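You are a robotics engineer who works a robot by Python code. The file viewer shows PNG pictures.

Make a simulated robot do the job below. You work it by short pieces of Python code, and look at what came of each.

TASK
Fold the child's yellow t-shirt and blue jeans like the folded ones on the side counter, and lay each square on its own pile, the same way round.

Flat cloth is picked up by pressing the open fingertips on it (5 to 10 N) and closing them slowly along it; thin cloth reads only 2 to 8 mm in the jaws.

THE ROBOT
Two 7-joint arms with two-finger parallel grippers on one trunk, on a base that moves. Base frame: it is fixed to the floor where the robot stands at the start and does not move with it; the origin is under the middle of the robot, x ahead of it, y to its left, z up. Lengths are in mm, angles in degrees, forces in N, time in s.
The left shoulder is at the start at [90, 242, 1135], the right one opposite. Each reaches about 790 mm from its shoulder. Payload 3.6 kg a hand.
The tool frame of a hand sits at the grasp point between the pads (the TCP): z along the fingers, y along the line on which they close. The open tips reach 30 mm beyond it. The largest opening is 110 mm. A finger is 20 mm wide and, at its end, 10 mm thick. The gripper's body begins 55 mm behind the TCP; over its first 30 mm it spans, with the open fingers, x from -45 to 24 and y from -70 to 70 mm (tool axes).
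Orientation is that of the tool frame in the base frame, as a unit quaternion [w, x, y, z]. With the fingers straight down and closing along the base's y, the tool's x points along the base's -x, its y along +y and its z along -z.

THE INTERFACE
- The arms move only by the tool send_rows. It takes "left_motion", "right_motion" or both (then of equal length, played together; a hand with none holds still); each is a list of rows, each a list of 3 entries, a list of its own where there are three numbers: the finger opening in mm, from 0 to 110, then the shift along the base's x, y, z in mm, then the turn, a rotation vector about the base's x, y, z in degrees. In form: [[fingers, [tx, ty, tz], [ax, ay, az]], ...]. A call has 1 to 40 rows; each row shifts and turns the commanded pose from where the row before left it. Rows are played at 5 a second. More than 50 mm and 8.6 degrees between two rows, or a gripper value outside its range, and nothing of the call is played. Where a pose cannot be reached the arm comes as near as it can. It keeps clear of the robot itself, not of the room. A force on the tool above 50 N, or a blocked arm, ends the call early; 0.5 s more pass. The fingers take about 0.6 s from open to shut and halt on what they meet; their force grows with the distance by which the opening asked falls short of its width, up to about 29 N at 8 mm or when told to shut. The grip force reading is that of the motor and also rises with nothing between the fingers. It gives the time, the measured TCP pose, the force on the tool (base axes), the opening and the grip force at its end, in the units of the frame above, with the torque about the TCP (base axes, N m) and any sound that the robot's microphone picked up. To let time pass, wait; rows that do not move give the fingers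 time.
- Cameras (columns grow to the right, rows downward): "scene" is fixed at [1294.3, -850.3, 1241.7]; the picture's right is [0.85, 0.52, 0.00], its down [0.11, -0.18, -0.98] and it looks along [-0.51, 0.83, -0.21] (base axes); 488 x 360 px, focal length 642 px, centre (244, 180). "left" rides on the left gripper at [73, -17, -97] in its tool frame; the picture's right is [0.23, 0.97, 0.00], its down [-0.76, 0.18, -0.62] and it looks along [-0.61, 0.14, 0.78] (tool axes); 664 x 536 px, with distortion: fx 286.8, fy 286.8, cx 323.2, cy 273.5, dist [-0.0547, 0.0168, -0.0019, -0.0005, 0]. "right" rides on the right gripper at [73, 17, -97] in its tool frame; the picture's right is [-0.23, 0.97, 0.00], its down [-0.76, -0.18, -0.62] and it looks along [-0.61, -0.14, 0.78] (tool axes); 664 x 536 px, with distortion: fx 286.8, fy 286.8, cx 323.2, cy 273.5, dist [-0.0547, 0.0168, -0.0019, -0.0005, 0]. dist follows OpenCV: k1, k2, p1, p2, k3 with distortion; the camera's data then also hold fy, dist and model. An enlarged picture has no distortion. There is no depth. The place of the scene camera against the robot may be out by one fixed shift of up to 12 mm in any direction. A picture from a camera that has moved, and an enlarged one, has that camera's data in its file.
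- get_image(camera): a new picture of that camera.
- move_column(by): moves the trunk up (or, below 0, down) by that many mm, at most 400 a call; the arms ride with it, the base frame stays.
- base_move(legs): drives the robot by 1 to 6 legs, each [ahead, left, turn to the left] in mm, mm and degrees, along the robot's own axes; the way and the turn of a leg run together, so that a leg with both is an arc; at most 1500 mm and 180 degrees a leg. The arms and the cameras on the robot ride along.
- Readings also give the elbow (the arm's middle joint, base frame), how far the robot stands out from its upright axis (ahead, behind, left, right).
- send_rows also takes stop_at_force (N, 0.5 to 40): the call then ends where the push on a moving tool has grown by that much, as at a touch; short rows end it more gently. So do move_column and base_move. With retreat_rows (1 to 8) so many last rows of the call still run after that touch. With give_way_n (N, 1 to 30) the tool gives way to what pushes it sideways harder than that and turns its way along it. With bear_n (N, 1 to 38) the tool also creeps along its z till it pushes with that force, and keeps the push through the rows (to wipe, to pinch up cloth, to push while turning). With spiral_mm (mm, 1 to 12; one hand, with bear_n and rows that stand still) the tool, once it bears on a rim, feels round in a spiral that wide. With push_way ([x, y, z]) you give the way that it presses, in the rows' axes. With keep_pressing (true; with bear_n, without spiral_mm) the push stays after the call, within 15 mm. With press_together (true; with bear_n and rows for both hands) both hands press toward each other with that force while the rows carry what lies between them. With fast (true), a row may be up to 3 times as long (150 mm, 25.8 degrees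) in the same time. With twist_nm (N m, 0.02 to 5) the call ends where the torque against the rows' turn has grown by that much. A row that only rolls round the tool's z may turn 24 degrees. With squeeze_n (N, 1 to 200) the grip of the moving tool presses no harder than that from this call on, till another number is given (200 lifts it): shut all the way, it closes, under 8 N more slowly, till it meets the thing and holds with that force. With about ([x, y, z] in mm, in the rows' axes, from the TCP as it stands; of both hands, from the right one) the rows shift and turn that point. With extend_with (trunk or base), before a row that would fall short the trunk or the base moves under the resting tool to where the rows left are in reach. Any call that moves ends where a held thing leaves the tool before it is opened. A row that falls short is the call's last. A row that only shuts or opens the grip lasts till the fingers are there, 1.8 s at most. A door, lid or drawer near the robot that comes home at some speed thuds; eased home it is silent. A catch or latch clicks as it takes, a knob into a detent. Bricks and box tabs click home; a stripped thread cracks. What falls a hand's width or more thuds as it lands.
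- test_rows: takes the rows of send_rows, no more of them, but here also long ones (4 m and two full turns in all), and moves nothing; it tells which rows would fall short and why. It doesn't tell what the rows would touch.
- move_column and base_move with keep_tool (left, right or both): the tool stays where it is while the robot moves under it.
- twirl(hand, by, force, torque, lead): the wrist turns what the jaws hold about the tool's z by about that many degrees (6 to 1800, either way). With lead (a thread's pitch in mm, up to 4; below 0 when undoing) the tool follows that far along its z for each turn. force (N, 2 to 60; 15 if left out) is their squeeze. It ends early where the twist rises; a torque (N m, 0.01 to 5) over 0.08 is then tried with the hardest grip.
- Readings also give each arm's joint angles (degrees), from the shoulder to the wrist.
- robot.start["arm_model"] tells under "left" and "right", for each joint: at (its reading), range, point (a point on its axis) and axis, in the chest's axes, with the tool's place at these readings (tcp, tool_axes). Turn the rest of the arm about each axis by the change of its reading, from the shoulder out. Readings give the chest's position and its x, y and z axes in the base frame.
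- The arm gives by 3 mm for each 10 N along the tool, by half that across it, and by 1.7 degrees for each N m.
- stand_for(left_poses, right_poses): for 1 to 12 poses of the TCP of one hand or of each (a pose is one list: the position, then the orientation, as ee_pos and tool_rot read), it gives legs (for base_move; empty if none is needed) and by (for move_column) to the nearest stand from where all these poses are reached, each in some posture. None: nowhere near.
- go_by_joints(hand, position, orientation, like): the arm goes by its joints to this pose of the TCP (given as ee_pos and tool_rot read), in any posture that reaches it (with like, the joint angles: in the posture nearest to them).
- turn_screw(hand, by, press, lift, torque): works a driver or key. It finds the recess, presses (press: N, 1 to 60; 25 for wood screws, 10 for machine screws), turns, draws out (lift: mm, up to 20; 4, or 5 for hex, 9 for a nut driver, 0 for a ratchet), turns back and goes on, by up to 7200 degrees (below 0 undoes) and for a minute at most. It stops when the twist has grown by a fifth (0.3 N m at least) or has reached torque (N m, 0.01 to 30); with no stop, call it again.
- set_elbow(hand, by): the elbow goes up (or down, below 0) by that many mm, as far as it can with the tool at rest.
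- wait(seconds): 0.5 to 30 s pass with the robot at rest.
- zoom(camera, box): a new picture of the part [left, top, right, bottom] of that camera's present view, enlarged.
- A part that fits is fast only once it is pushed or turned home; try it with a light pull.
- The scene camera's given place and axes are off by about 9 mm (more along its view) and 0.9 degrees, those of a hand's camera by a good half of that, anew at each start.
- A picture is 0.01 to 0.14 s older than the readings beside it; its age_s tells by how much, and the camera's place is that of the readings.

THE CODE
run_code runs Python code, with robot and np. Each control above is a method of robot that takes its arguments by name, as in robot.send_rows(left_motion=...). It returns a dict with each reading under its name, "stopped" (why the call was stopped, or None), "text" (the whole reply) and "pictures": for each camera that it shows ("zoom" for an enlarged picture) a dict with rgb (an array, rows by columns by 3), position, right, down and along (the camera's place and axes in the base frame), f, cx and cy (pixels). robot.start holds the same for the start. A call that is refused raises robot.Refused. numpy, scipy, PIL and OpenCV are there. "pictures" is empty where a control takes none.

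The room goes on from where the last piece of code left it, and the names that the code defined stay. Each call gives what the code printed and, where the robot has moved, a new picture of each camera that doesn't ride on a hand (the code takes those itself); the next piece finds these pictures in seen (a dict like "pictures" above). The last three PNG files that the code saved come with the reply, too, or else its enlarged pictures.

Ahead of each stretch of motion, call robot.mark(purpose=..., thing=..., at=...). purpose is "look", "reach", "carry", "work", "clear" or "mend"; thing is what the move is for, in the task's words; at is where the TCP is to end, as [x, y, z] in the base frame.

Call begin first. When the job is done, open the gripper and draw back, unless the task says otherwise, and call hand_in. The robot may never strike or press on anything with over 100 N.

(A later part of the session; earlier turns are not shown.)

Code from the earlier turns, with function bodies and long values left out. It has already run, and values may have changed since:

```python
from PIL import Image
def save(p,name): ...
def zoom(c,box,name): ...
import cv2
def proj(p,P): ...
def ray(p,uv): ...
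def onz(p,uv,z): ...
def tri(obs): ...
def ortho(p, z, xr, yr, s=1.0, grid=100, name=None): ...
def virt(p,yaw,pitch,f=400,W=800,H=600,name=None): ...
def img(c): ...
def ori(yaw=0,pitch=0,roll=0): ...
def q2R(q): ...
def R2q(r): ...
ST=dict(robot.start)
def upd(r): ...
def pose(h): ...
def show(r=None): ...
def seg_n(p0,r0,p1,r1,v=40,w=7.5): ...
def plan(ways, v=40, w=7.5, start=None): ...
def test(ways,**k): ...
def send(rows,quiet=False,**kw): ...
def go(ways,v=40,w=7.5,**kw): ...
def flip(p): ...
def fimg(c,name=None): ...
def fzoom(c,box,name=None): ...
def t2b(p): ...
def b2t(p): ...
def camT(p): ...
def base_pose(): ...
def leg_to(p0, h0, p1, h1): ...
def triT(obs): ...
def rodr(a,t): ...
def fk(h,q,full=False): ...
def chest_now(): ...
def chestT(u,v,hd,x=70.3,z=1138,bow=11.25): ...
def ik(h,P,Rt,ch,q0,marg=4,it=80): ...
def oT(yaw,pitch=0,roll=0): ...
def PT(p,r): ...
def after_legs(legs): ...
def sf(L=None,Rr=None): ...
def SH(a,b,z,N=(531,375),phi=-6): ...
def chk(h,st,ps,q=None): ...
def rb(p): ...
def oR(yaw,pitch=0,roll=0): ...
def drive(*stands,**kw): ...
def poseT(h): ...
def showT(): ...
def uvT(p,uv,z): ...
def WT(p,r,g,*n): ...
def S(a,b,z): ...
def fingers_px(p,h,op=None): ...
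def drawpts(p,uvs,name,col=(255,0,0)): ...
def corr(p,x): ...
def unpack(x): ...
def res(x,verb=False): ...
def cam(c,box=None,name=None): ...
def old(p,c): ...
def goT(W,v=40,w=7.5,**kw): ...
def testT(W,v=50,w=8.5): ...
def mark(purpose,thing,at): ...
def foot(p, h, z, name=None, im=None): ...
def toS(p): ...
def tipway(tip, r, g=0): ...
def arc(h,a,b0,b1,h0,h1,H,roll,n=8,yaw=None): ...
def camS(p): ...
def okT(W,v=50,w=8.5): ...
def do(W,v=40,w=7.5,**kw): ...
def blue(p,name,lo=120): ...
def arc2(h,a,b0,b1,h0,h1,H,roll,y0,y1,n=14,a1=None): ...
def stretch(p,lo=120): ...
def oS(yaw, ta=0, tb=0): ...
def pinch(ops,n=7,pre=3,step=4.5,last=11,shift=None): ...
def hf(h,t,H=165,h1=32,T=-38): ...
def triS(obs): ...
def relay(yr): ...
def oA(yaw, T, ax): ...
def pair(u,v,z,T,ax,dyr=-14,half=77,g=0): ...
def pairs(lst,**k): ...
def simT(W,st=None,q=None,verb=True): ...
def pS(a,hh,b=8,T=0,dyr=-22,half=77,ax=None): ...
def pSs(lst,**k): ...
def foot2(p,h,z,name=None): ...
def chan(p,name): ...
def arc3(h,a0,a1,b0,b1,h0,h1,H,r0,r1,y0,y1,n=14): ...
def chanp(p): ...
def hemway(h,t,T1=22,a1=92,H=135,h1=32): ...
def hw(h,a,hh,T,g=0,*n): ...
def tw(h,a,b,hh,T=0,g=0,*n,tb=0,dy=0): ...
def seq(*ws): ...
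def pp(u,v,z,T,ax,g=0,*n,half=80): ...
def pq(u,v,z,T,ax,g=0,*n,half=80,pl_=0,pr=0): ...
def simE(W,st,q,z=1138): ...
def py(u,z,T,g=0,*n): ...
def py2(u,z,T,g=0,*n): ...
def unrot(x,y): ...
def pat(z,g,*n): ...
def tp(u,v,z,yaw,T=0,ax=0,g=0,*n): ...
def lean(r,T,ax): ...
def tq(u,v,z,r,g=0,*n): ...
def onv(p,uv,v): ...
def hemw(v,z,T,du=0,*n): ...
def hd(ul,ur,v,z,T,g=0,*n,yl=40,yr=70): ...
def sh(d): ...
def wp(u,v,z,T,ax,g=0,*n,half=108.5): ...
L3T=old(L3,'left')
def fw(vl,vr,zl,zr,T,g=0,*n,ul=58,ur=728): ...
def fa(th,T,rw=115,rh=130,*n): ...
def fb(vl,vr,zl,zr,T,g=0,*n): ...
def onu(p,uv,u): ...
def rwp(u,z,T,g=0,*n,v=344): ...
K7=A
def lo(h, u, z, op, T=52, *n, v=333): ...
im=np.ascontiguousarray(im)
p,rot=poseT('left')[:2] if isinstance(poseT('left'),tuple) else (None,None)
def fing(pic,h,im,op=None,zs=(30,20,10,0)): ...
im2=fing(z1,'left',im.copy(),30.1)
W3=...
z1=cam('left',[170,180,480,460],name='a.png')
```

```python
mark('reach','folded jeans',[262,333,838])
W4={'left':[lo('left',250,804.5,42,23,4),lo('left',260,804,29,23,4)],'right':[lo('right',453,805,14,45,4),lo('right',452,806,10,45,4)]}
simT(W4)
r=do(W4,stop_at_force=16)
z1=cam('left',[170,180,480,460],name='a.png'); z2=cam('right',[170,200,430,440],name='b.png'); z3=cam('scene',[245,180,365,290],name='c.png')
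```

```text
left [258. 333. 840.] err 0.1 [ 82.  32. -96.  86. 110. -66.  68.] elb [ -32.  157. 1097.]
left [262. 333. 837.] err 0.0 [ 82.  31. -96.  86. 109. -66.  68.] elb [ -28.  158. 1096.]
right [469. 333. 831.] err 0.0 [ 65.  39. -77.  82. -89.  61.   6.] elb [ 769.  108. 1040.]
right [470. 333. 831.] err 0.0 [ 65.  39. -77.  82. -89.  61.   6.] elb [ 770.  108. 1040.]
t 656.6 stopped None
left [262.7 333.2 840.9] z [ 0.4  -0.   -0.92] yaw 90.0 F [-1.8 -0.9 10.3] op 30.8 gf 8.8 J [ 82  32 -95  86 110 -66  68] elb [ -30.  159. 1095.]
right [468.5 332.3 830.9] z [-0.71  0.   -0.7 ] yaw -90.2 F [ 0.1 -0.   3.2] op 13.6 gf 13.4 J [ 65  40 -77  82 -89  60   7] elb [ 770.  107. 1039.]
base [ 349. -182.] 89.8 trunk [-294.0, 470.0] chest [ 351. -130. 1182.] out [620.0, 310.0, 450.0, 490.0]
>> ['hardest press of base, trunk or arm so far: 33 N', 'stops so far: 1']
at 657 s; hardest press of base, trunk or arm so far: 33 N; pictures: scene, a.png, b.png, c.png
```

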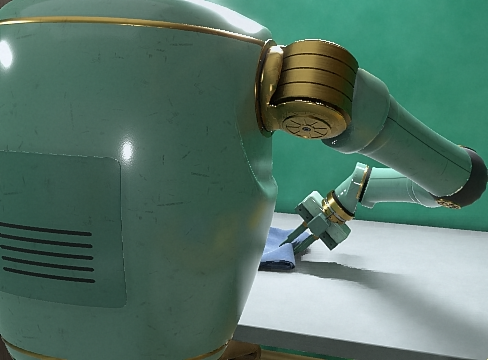

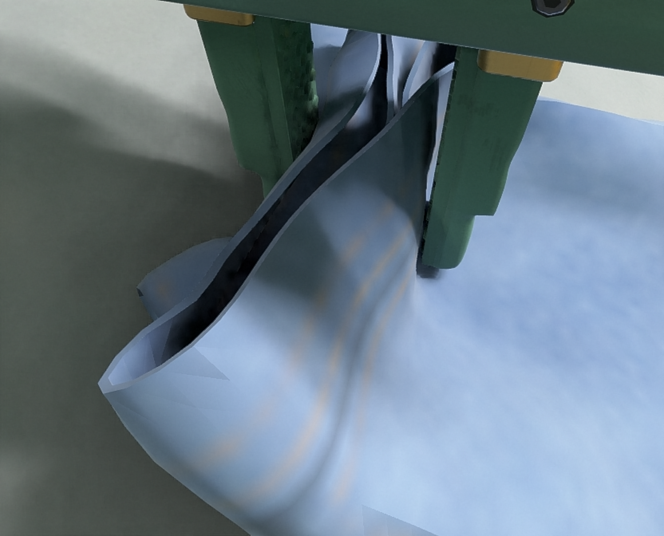

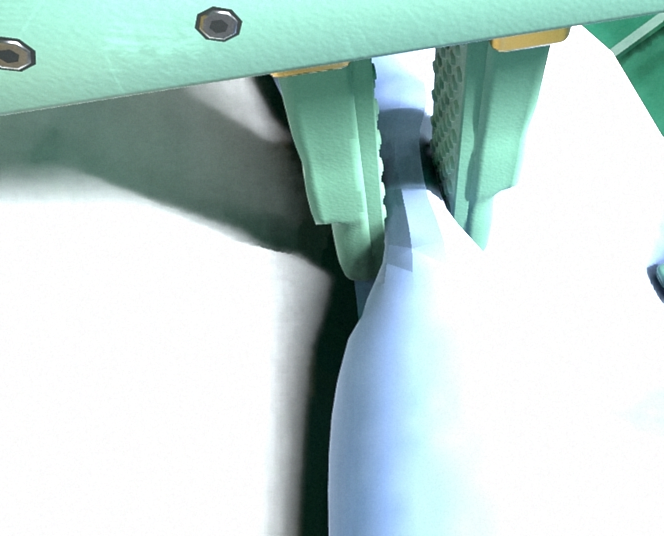

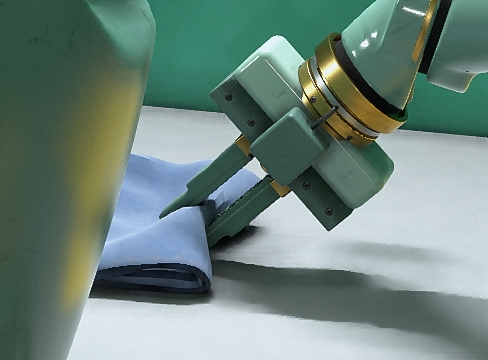

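```python
mark('reach','folded jeans',[267,333,841])
pL,rL=poseT('left');pR,rR=poseT('right')
W5={'left':[(pL+[3,0,-1],rL,22,2),(pL+[5,0,0],rL,12,2),(pL+[5,0,1],rL,0,2)],'right':[(pR,rR,7,2),(pR,rR,3,2),(pR,rR,0,2)]}
r=do(W5)
z1=cam('left',[170,180,480,460],name='a.png'); z2=cam('right',[170,200,430,440],name='b.png')
```

```text
t 658.7 stopped None
left [267.1 333.6 842.5] z [ 0.39 -0.09 -0.92] yaw 77.1 F [-1.5  1.2 10.5] op 18.5 gf 22.6 J [ 81  29 -93  81 116 -73  54] elb [ -15.  163. 1091.]
right [467.5 331.7 831.5] z [-0.69  0.16 -0.71] yaw -102.3 F [-2.4 -1.3  3.6] op 9.1 gf 21.9 J [ 62  43 -77  90 -97  49  29] elb [ 785.   92. 1037.]
base [ 349. -182.] 89.8 trunk [-294.0, 470.0] chest [ 351. -131. 1182.] out [600.0, 310.0, 430.0, 510.0]
>> ['hardest press of base, trunk or arm so far: 33 N', 'stops so far: 1']
at 659 s; hardest press of base, trunk or arm so far: 33 N; pictures: scene, a.png, b.png
```

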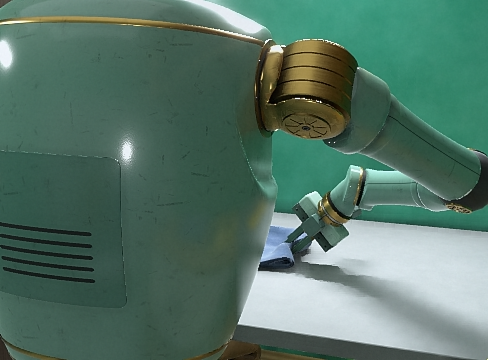

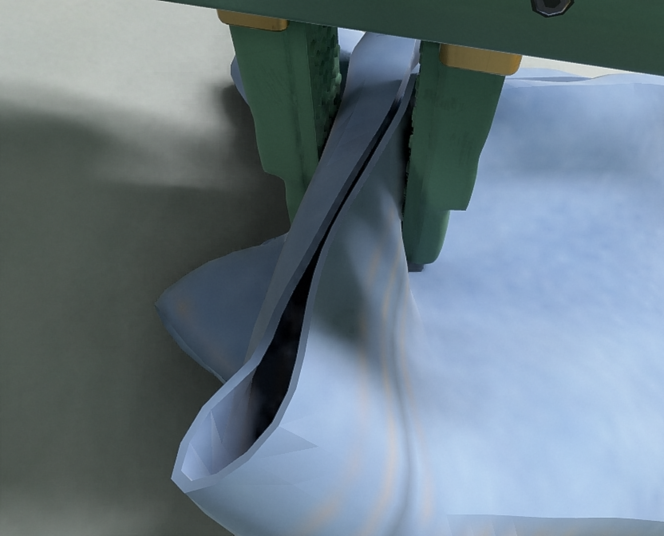

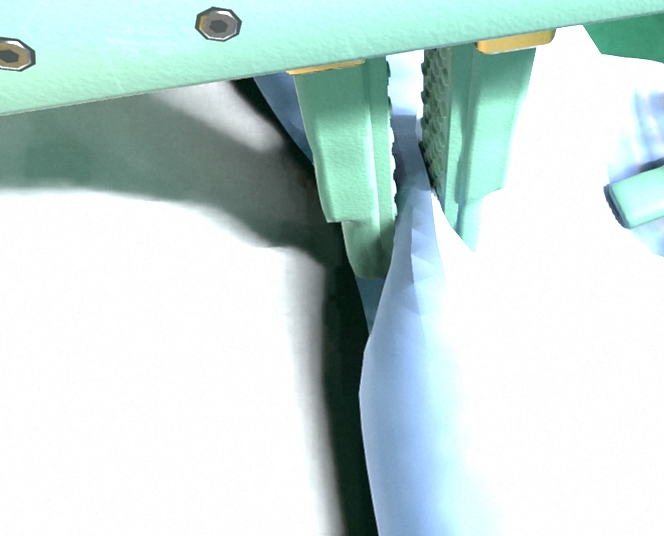

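```python
mark('carry','folded jeans',[260,333,900])
W6={'left':[tq(280,332,835,oA(90,30,0),0,3),tq(281,333,885,oA(90,48,0),0,5)],'right':[tq(446,335,832,oA(-94,-46,0),0,3),tq(446,333,883,oA(-90,-48,0),0,5)]}
simT(W6)
r=do(W6)
pl=cam('left',name='l.png'); pr=cam('right',name='r.png'); z3=cam('scene',[235,150,365,290],name='c.png')
```

```text
left [265. 332. 861.] err 0.1 [ 81.  35. -92.  88. 113. -64.  64.] elb [ -44.  149. 1093.]
left [259. 333. 905.] err 0.0 [ 74.  41. -81.  89. 128. -59.  47.] elb [ -75.  122. 1079.]
right [468. 335. 853.] err 0.0 [ 67.  40. -77.  83. -88.  62.  11.] elb [ 773.  109. 1049.]
right [468. 333. 903.] err 0.0 [ 70.  44. -75.  89. -87.  64.  11.] elb [ 787.  108. 1068.]
t 661.0 stopped None
left [259.8 332.2 899.7] z [ 0.74 -0.   -0.68] yaw 90.0 F [ 2.5 -0.6 -0.9] op 15.0 gf 28.5 J [ 74  41 -82  90 127 -59  47] elb [ -75.  123. 1078.]
right [468.7 334.4 901.1] z [-0.74  0.   -0.67] yaw -90.4 F [-3.4  0.2 -1.1] op 8.8 gf 21.6 J [ 70  44 -75  89 -88  64  12] elb [ 787.  108. 1067.]
base [ 349. -182.] 89.8 trunk [-294.0, 470.0] chest [ 351. -129. 1181.] out [620.0, 310.0, 500.0, 510.0]
>> ['hardest press of base, trunk or arm so far: 33 N', 'stops so far: 1']
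at 661 s; hardest press of base, trunk or arm so far: 33 N; pictures: scene, l.png, r.png, c.png
```

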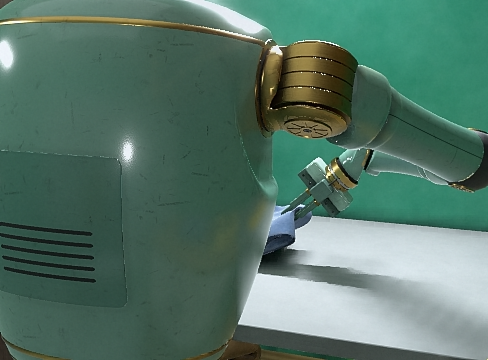

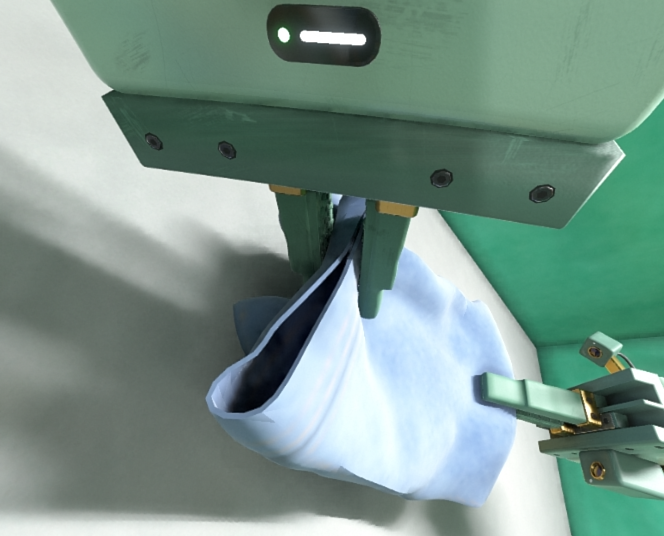

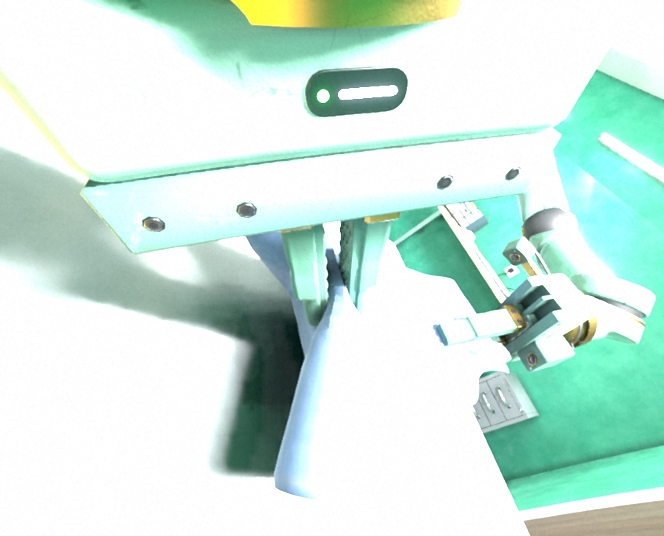

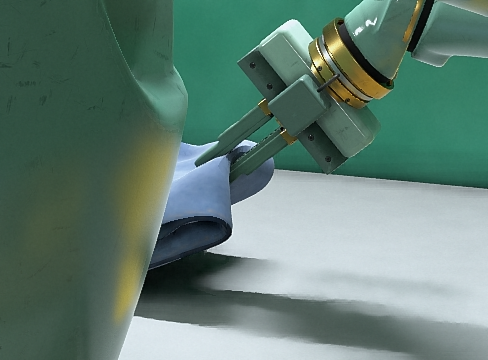

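```python
for P in ([235,275,810],[235,275,840],[235,275,860],[250,285,810],[250,285,850]):
    print(P,proj(pl,np.array(P,float)).round())
z1=cam('left',[150,200,430,440]); im=(np.clip(z1['rgb']/200,0,1)**0.7*255).astype(np.uint8); Image.fromarray(im).save('a.png')
z2=cam('right',[190,200,430,520],name='b.png')
z3=cam('scene',[250,200,320,290]); im=(np.clip(z3['rgb']/200,0,1)**0.6*255).astype(np.uint8); Image.fromarray(im).save('c.png')
```

```text
[235, 275, 810] [149. 374.]
[235, 275, 840] [169. 373.]
[235, 275, 860] [187. 372.]
[250, 285, 810] [188. 367.]
[250, 285, 850] [222. 363.]
at 661 s; hardest press of base, trunk or arm so far: 33 N; pictures: a.png, b.png, c.png
```

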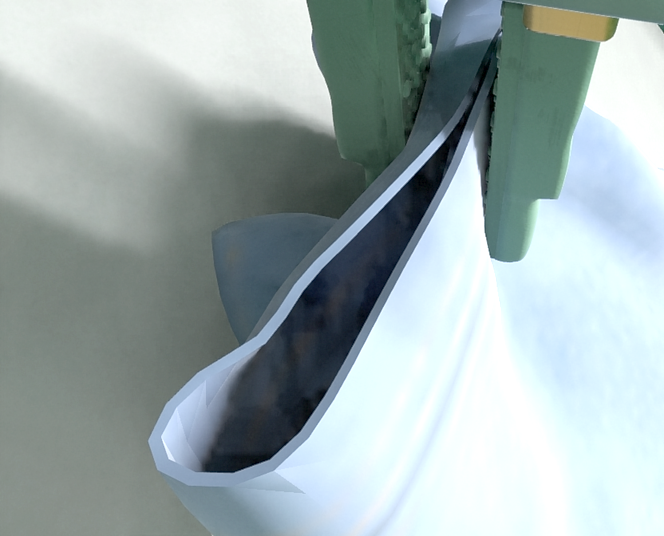

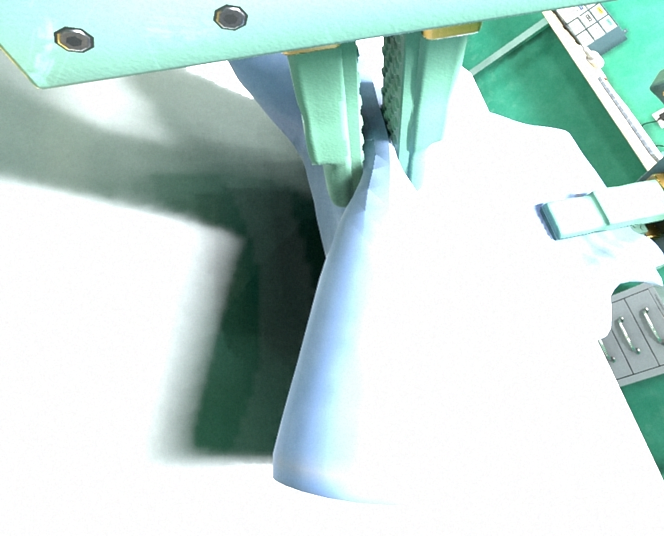

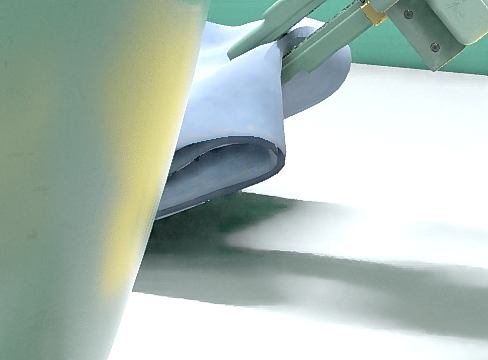

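```python
for zz in (805,835,865): print(onz(pl,[235,305],zz).round() if True else 0)
mark('carry','folded jeans',[257,333,980])
W7={'left':[tq(281,333,962,oA(90,52,0),0,5)],'right':[tq(447,333,960,oA(-90,-52,0),0,5)]}
simT(W7)
r=do(W7)
pl2=cam('left',name='l.png'); pr2=cam('right',name='r.png'); z3=cam('scene',[235,110,365,290],name='c.png')
```

```text
[260. 330. 805.]
[249. 317. 835.]
[238. 304. 865.]
left [257. 333. 980.] err 0.1 [ 80.  45. -78.  95. 134. -62.  51.] elb [ -90.  121. 1107.]
right [471. 333. 978.] err 0.1 [ 75.  47. -71.  94. -84.  69.  14.] elb [ 801.  107. 1091.]
t 662.9 stopped None
left [258.  332.4 979.9] z [ 0.79 -0.01 -0.61] yaw 89.7 F [ 3.8 -0.7 -0.8] op 14.7 gf 29.5 J [ 79  45 -77  94 134 -63  51] elb [ -90.  121. 1104.]
right [470.6 332.1 978.2] z [-0.79  0.   -0.61] yaw -90.2 F [-4.6  0.2 -1. ] op 8.8 gf 21.9 J [ 74  47 -70  94 -84  69  14] elb [ 802.  106. 1090.]
base [ 349. -182.] 89.8 trunk [-294.0, 470.0] chest [ 351. -129. 1181.] out [620.0, 310.0, 510.0, 520.0]
>> ['hardest press of base, trunk or arm so far: 33 N', 'stops so far: 1']
at 663 s; hardest press of base, trunk or arm so far: 33 N; pictures: scene, l.png, r.png, c.png
```

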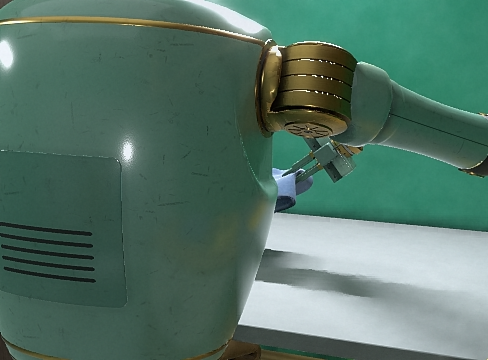

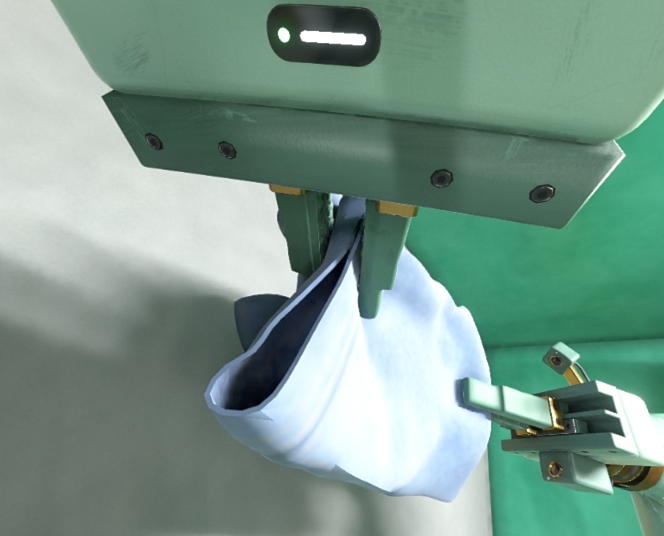

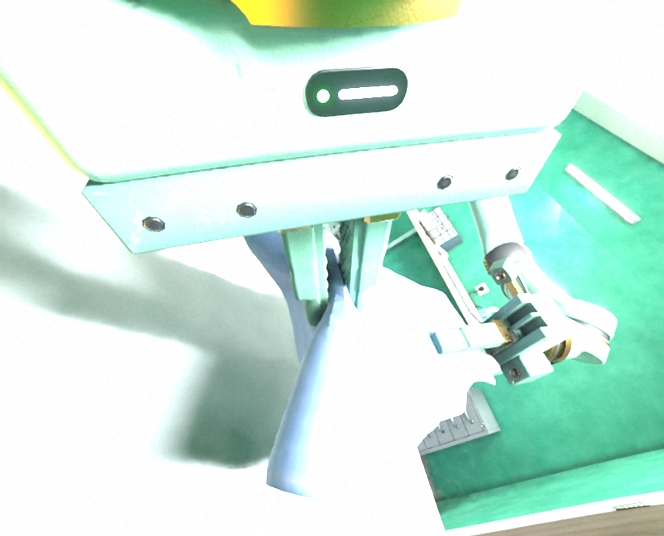

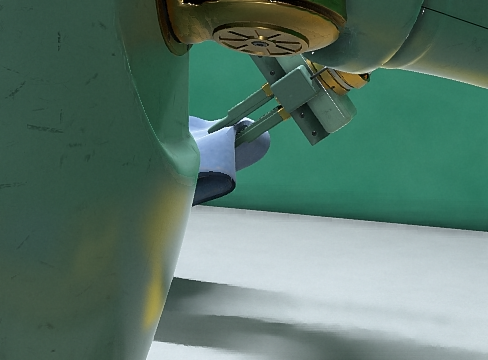

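```python
Image.fromarray(L3T['rgb']).save('a.png')
ortho(L3T,845,(760,1180),(-800,-150),1.5,50,'b.png')
print(L3T['position'])
# sweep
pb=np.array([349,-182.]);h0=89.8
pts={'Ltcp':poseT('left')[0],'Rtcp':poseT('right')[0],'Lel':b2t(ST['left_elbow']),'Rel':b2t(ST['right_elbow']),'Rcam':pr2['position'],'Lcam':pl2['position']}
def rel(P): 
    d=P[:2]-pb;c,s=np.cos(np.radians(h0)),np.sin(np.radians(h0));return np.array([c*d[0]+s*d[1],-s*d[0]+c*d[1]])
for k,P in pts.items(): print(k,rel(P).round(),round(P[2]))
for (u,v,h) in [(390,-260,67),(430,-340,45),(460,-400,22),(480,-442,2)]:
    c,s=np.cos(np.radians(h)),np.sin(np.radians(h))
    print((u,v,h),{k:(np.array([u,v])+np.array([[c,-s],[s,c]])@rel(P)).round().tolist() for k,P in pts.items()})
```

```text
[ 748.85715575 -275.91699803 1153.45777386]
Ltcp [514.  93.] 980
Rtcp [ 515. -120.] 978
Lel [301. 440.] 1104
Rel [ 290. -452.] 1090
Rcam [ 592. -210.] 1032
Lcam [439. 162.] 1052
(390, -260, 67) {'Ltcp': [505.0, 249.0], 'Rtcp': [701.0, 167.0], 'Lel': [103.0, 189.0], 'Rel': [919.0, -170.0], 'Rcam': [815.0, 202.0], 'Lcam': [413.0, 208.0]}
(430, -340, 45) {'Ltcp': [728.0, 89.0], 'Rtcp': [879.0, -61.0], 'Lel': [332.0, 184.0], 'Rel': [954.0, -454.0], 'Rcam': [997.0, -70.0], 'Lcam': [626.0, 85.0]}
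(460, -400, 22) {'Ltcp': [902.0, -121.0], 'Rtcp': [982.0, -318.0], 'Lel': [575.0, 120.0], 'Rel': [898.0, -710.0], 'Rcam': [1087.0, -373.0], 'Lcam': [807.0, -86.0]}
(480, -442, 2) {'Ltcp': [991.0, -331.0], 'Rtcp': [998.0, -544.0], 'Lel': [766.0, 8.0], 'Rel': [785.0, -883.0], 'Rcam': [1079.0, -631.0], 'Lcam': [913.0, -265.0]}
at 663 s; hardest press of base, trunk or arm so far: 33 N; pictures: a.png, b.png
```

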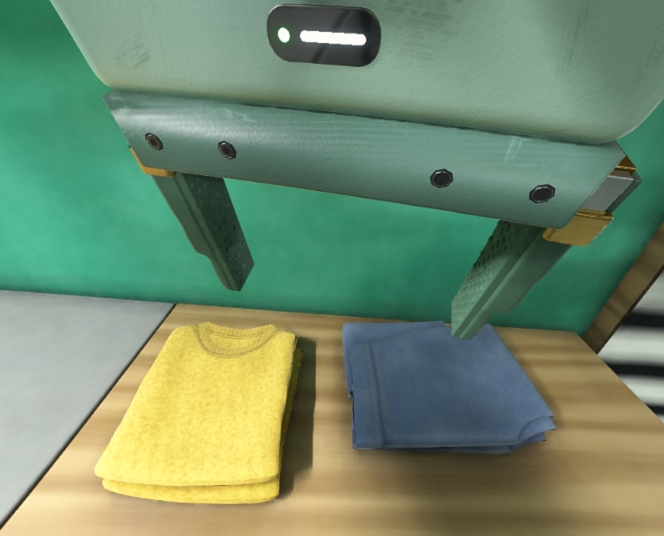

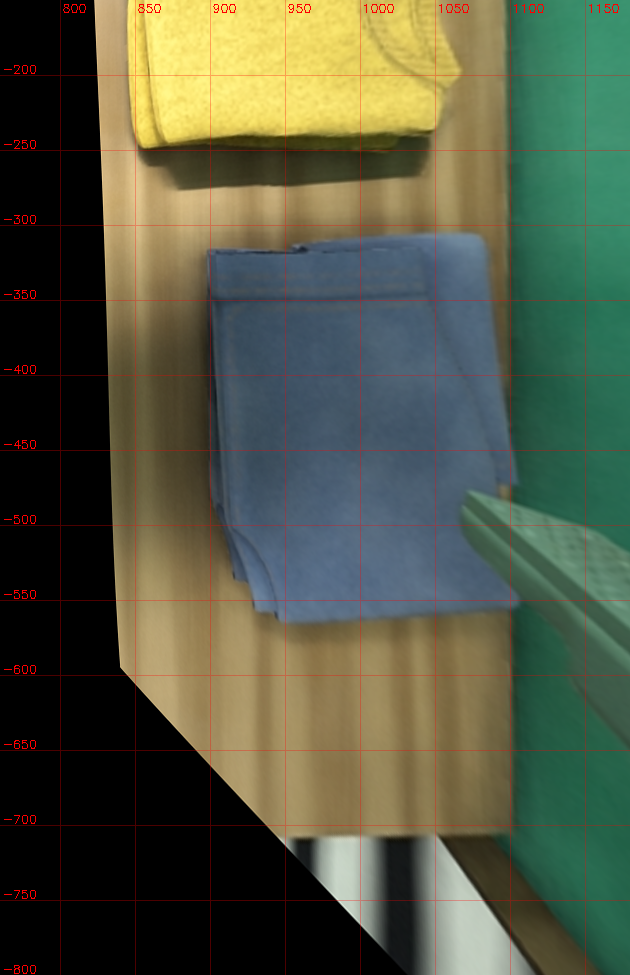

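```python
for px in ([193,205],[232,190],[210,130],[234,175]): print(px,[onv(z3,px,v).round() for v in (255,280,333)])
z4=cam('scene',[255,160,325,230]); im=(np.clip(z4['rgb']/200,0,1)**0.6*255).astype(np.uint8); Image.fromarray(im).save('c.png')
```

```text
[193, 205] [array([443., 255., 919.]), array([436., 280., 912.]), array([421., 333., 897.])]
[232, 190] [array([481., 255., 937.]), array([475., 280., 930.]), array([462., 333., 916.])]
[210, 130] [array([459., 255., 994.]), array([453., 280., 989.]), array([438., 333., 978.])]
[234, 175] [array([483., 255., 952.]), array([477., 280., 946.]), array([464., 333., 932.])]
at 663 s; hardest press of base, trunk or arm so far: 33 N; pictures: c.png
```

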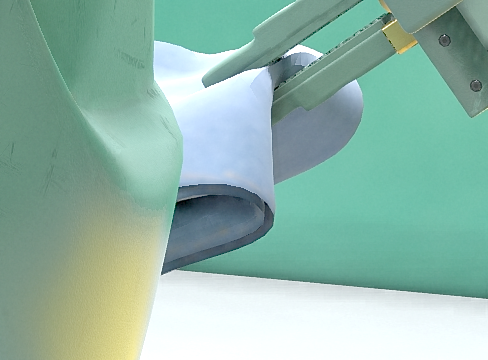

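```python
mark('carry','folded jeans',[257,333,1010])
W8={'left':[tq(281.5,333,992,oA(90,52,0),0,3)],'right':[tq(446.5,333,990,oA(-90,-52,0),0,3)]}
r=do(W8)
mark('carry','folded jeans',[980,-340,1010])
r=drive((420,-335,46),(470,-432,2))
pl=cam('left',name='l.png'); pr=cam('right',name='r.png')
```

```text
t 664.3 stopped None
left [ 257.7  332.9 1010.8] z [ 0.79 -0.   -0.62] yaw -269.7 F [ 4.1 -0.8 -0.5] op 14.7 gf 28.6 J [ 83  45 -77  96 136 -65  56] elb [ -91.  123. 1120.]
right [ 469.7  333.5 1008.9] z [-0.79  0.   -0.62] yaw -90.1 F [-5.1  0.3 -1. ] op 8.8 gf 21.6 J [ 78  47 -69  96 -84  71  17] elb [ 804.  110. 1104.]
base [ 349. -182.] 89.8 trunk [-294.0, 470.0] chest [ 351. -129. 1181.] out [620.0, 310.0, 510.0, 530.0]
>> ['hardest press of base, trunk or arm so far: 33 N', 'stops so far: 1']
t 669.1 stopped None
left [ 986.5 -320.3 1011. ] z [ 0.04 -0.79 -0.61] yaw 3.1 F [-0.9 -4.2 -0.7] op 14.3 gf 27.9 J [ 83  45 -77  96 135 -64  56] elb [ 763.   22. 1119.]
right [ 995.4 -531.8 1008.8] z [-0.03  0.79 -0.62] yaw -177.7 F [ 0.2  4.8 -0.8] op 8.8 gf 21.2 J [ 78  47 -69  96 -84  71  17] elb [ 784. -873. 1104.]
base [ 474. -434.] 2.3 trunk [-295.0, 469.0] chest [ 528. -431. 1181.] out [620.0, 320.0, 510.0, 530.0]
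>> ['hardest press of base, trunk or arm so far: 33 N', 'stops so far: 1']
at 669 s; hardest press of base, trunk or arm so far: 33 N; pictures: scene, l.png, r.png
```

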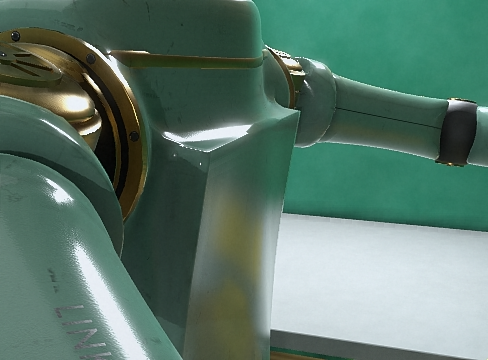

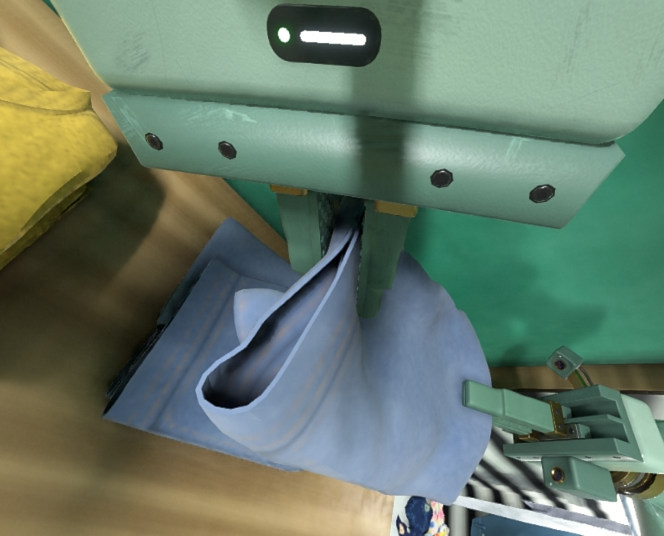

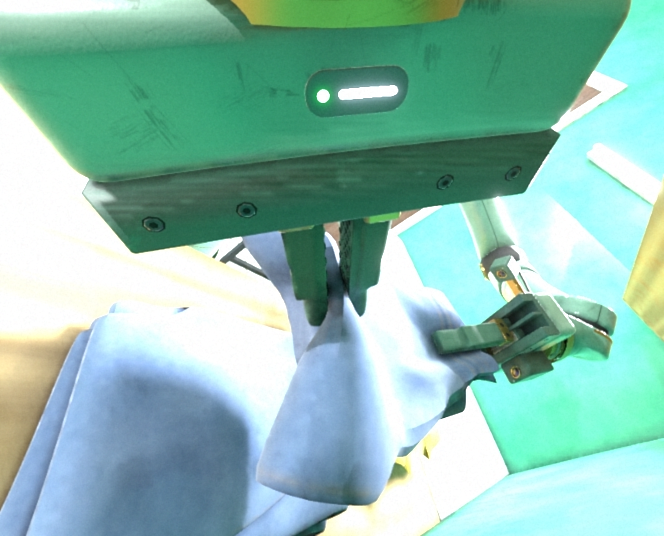

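```python
print('wb near',tri([(pl,[103,413]),(L3T,[353,446])]))
print('hem far',tri([(pl,[228,217]),(L3T,[343.5,324])]))
print('wb far',tri([(pl,[213,259]),(L3T,[349,345])]))
print('main near',tri([(pr,[93,321]),(L3T,[519,443])]))
a=ortho(pl,840,(860,1160),(-620,-260),2,50); b=ortho(pr,840,(860,1160),(-620,-260),2,50); c=ortho(L3T,840,(860,1160),(-620,-260),2,50)
Image.fromarray(np.hstack([a,b,c])).save('a.png')
za=cam('left',[80,200,300,440],name='b.png'); zb=cam('right',[0,270,300,536],name='c.png')
```

```text
wb near (array([ 906.9, -319.8,  831.9]), [1.2, 1.2])
hem far (array([1093.8, -309. ,  831.4]), [0.4, 0.4])
wb far (array([1037.1, -316.5,  846.1]), [1.7, 1.7])
main near (array([ 932.9, -555.6,  788.9]), [14.7, 14.7])
at 670 s; hardest press of base, trunk or arm so far: 33 N; pictures: a.png, b.png, c.png
```

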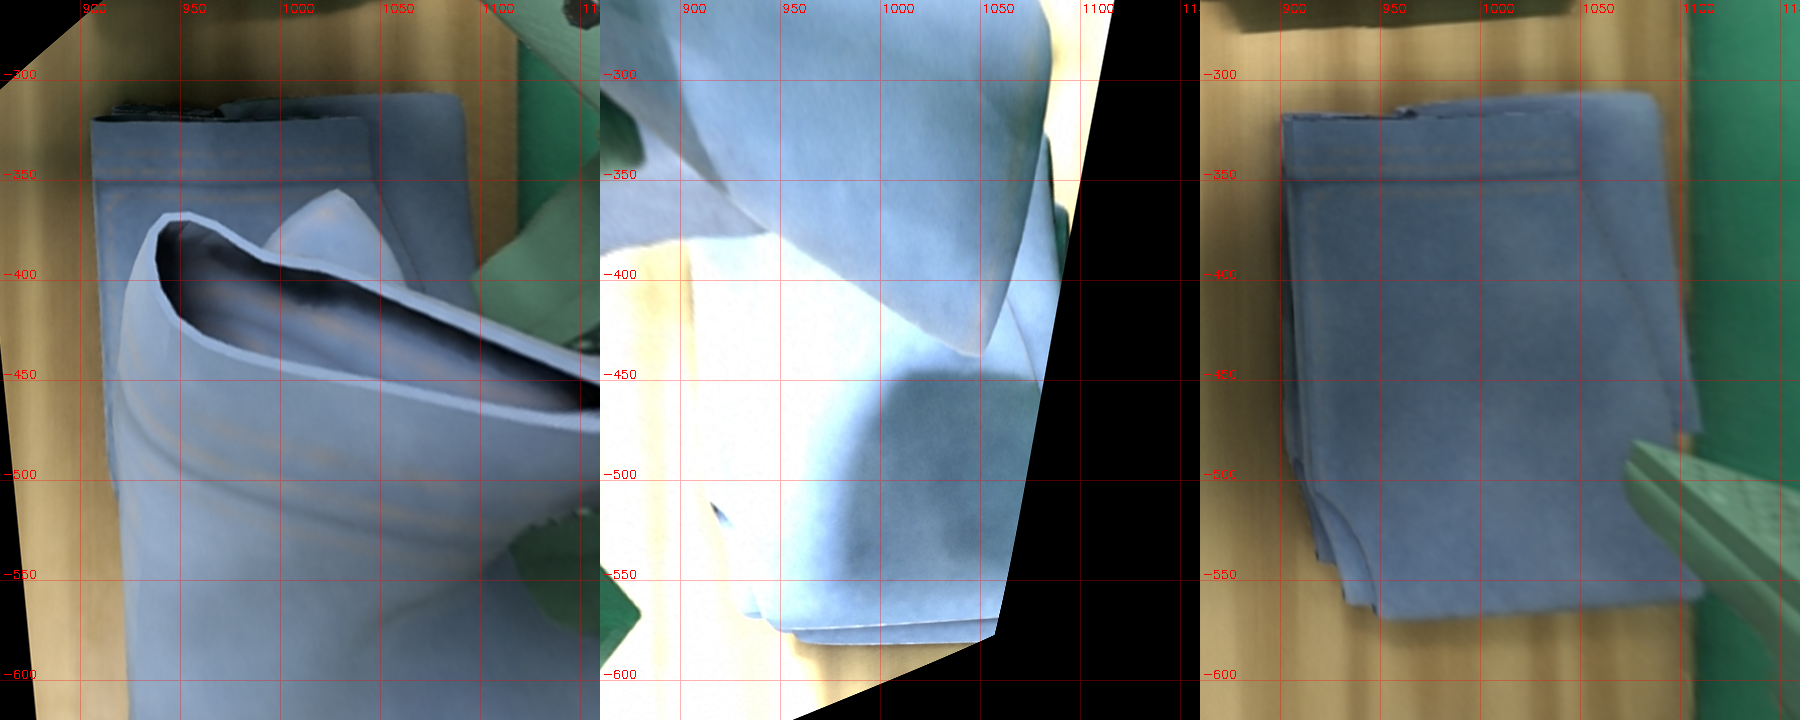

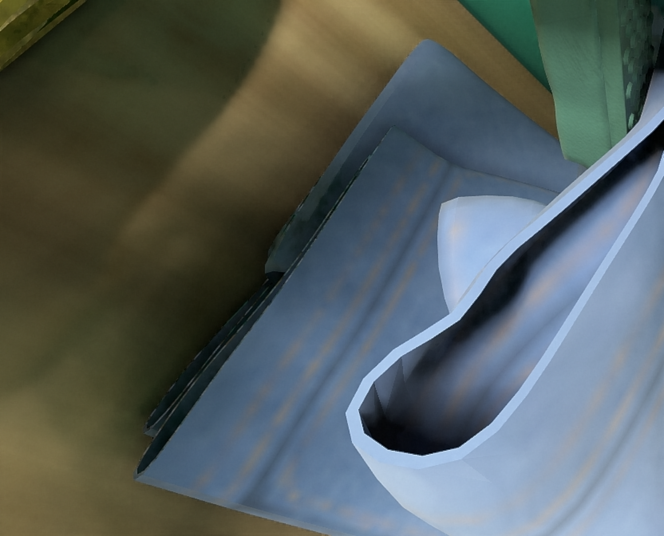

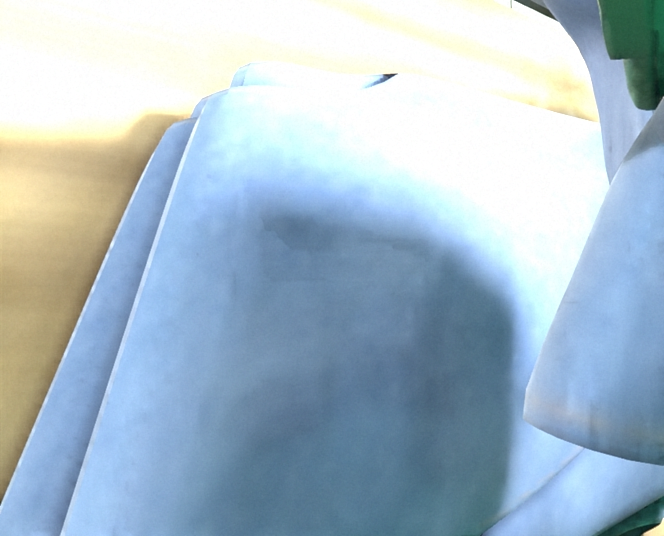

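```python
k=K7 if isinstance(K7,dict) and 'rgb' in K7 else None
print(type(K7), list(K7.keys()) if isinstance(K7,dict) else len(K7))
a=ortho(k,825,(172,532),(185,485),2,50); a=np.ascontiguousarray(np.rot90(a,-1))
c=ortho(L3T,838,(860,1160),(-621,-261),2,50)
print(a.shape,c.shape)
Image.fromarray(np.hstack([a,c,cv2.addWeighted(a,.5,c,.5,0)])).save('a.png')
```

```text
<class 'dict'> ['position', 'right', 'down', 'along', 'f', 'cx', 'cy', 'fy', 'dist', 'model', 'age_s', 'rgb']
(720, 600, 3) (720, 600, 3)
at 670 s; hardest press of base, trunk or arm so far: 33 N; pictures: a.png
```

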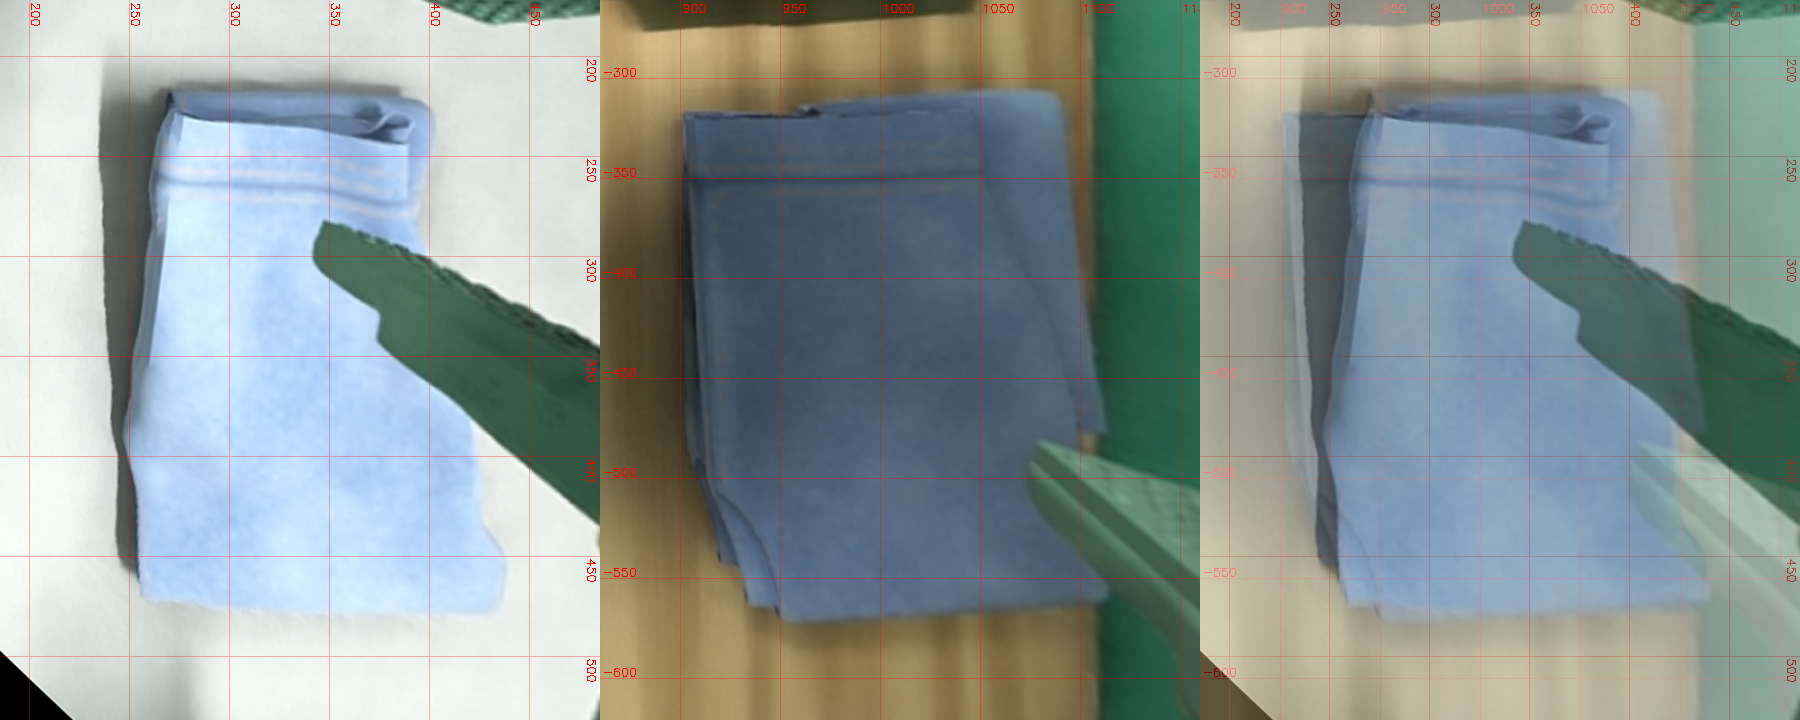

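```python
A=4.5;MID=np.array([1004,-449.]);dv=np.array([-np.sin(np.radians(A)),np.cos(np.radians(A))])
def hp(h,d,z,T,g,*n):
    s=1 if h=='left' else -1;P=MID+s*d*dv
    return tq(P[0],P[1],z,oA(90*s-90+A,s*T,A-90),g,*n)
W9={'left':[hp('left',82.5,962,50,0,4),hp('left',82.5,915,46,0,5)],'right':[hp('right',82.5,960,52,0,4),hp('right',82.5,913,50,0,5)]}
simT(W9); print(pr['position'])
mark('carry','folded jeans',W9['left'][-1][0])
r=do(W9)
pl=cam('left',name='l.png'); pr=cam('right',name='r.png'); print(pr['position'])
```

```text
left [ 996. -344.  981.] err 0.0 [ 82.  41. -80.  94. 128. -60.  58.] elb [ 776.    3. 1110.]
left [ 996. -345.  936.] err 0.0 [ 80.  39. -83.  91. 124. -59.  57.] elb [ 780.   -7. 1097.]
right [1012. -555.  978.] err 0.1 [ 76.  46. -70.  87. -81.  75.   4.] elb [ 786. -869. 1095.]
right [1012. -554.  932.] err 0.0 [ 73.  44. -72.  84. -83.  72.   2.] elb [ 785. -862. 1079.]
[1074.24756777 -618.73564239 1063.39955301]
t 672.6 stopped None
left [ 996.  -345.1  935.2] z [ 0.05 -0.72 -0.69] yaw 4.9 F [-0.5 -2.1 -0.1] op 14.3 gf 28.8 J [ 79  39 -82  91 124 -59  58] elb [ 779.   -7. 1094.]
right [1011.7 -553.6  932.4] z [-0.06  0.77 -0.64] yaw -175.0 F [-0.   3.  -0.6] op 8.8 gf 21.5 J [ 72  44 -72  85 -83  72   2] elb [ 784. -862. 1078.]
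base [ 474. -434.] 2.3 trunk [-295.0, 469.0] chest [ 528. -431. 1181.] out [640.0, 320.0, 480.0, 510.0]
>> ['hardest press of base, trunk or arm so far: 33 N', 'stops so far: 1']
[1094.52738413 -635.84504584  989.01052466]
at 673 s; hardest press of base, trunk or arm so far: 33 N; pictures: scene, l.png, r.png
```

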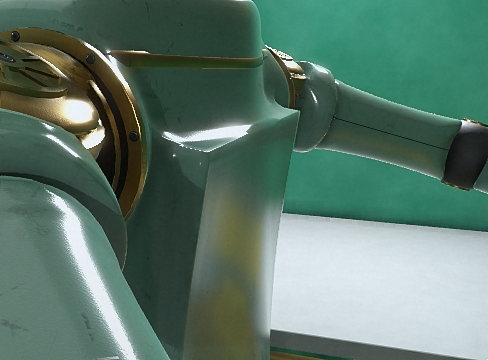

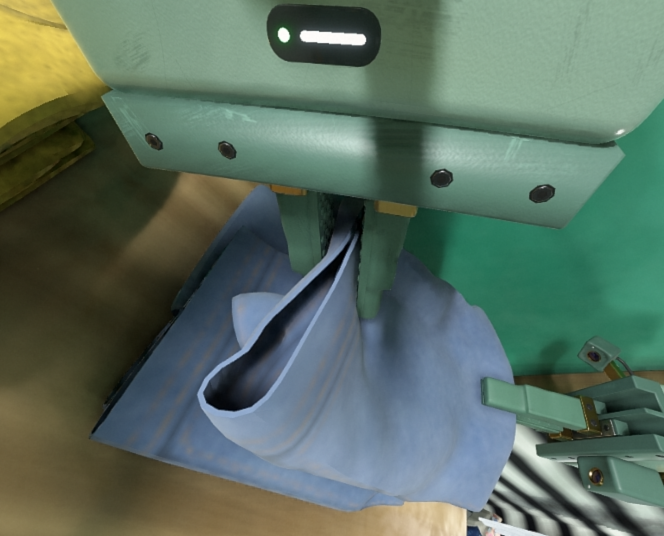

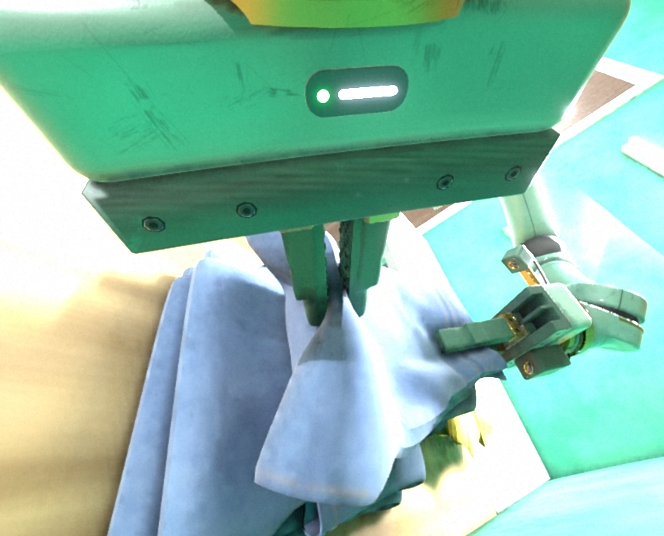

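```python
print('wb near',tri([(pl,[90,437]),(L3T,[353,446])]))
plA,prA=pl,pr
W10={'left':[hp('left',84,872,42,0,6)],'right':[hp('right',84,868,50,0,6)]}
mark('carry','folded jeans',W10['left'][-1][0])
r=do(W10,stop_at_force=5)
pl=cam('left',name='l.png'); pr=cam('right',name='r.png')
```

```text
wb near (array([ 905.6, -319.3,  834. ]), [0.9, 0.9])
t 675.3 stopped stopped in row 6 (left hand): the force on the tool changed by as much as was asked; the commanded pose now lies on the row's line, as far along as the tool got
left [ 995.6 -346.   899.6] z [ 0.05 -0.68 -0.73] yaw 4.1 F [-1.1 -1.5  3.1] op 14.3 gf 27.9 J [ 77  37 -84  89 120 -59  57] elb [ 782.  -17. 1083.]
right [1012.6 -554.2  892.1] z [-0.06  0.77 -0.64] yaw -175.4 F [0.2 2.6 2.2] op 8.8 gf 21.7 J [ 68  43 -72  80 -83  70  -2] elb [ 782. -854. 1060.]
base [ 474. -434.] 2.3 trunk [-295.0, 468.0] chest [ 528. -431. 1181.] out [640.0, 320.0, 470.0, 500.0]
>> ['hardest press of base, trunk or arm so far: 33 N', 'stops so far: 1', "stopped in row 6 (left hand): the force on the tool changed by as much as was asked; the commanded pose now lies on the row's line, as far along as the tool got"]
at 675 s; hardest press of base, trunk or arm so far: 33 N; pictures: scene, l.png, r.png
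```

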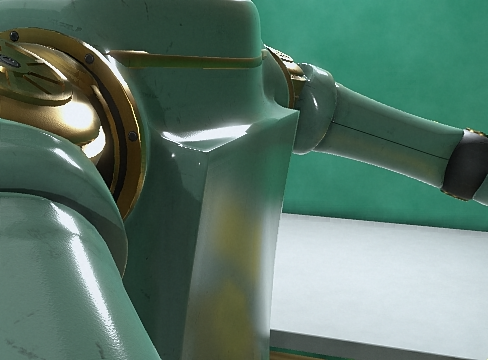

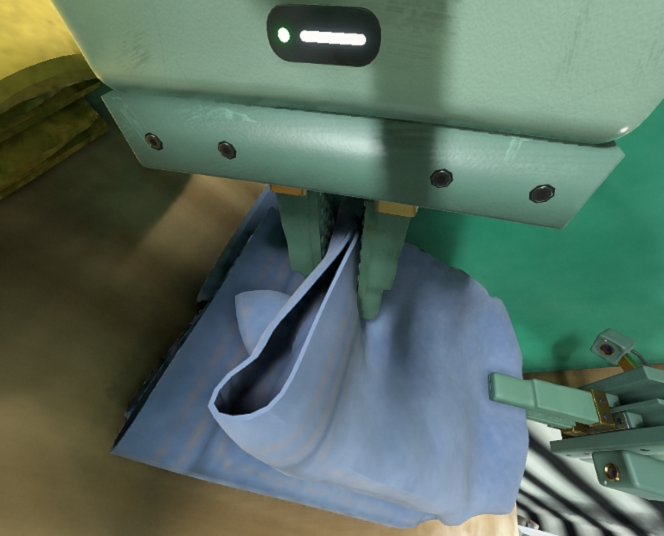

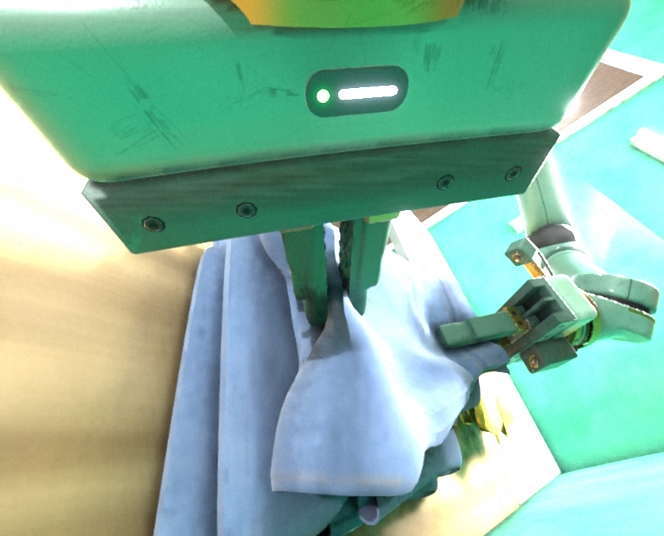

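```python
for z in (850,865,880):
    print(z,'hem corner',onz(pl,[236,296],z),'wb corner',onz(pl,[210,405],z),'main near',onz(pl,[514,512],z),'main far',onz(pr,[272,488],z))
print('pile wb near',onz(pl,[111,451],834))
za=cam('left',[100,180,540,536],name='b.png'); zb=cam('right',[150,220,530,536],name='c.png')
```

```text
850 hem corner [ 976.92586853 -325.62183329  850.        ] wb corner [ 931.03719601 -339.92221292  850.        ] main near [ 951.33180945 -631.84143656  850.        ] main far [1084.55729005 -555.35494494  850.        ]
865 hem corner [ 969.97541653 -322.17730031  865.        ] wb corner [ 929.31424044 -334.84862468  865.        ] main near [ 947.29695394 -593.51330823  865.        ] main far [1086.15461466 -567.72463703  865.        ]
880 hem corner [ 963.02496453 -318.73276733  880.        ] wb corner [ 927.59128488 -329.77503644  880.        ] main near [ 943.26209844 -555.1851799   880.        ] main far [1087.75193927 -580.09432911  880.        ]
pile wb near [ 905.95213108 -319.74282391  834.        ]
at 675 s; hardest press of base, trunk or arm so far: 33 N; pictures: b.png, c.png
```

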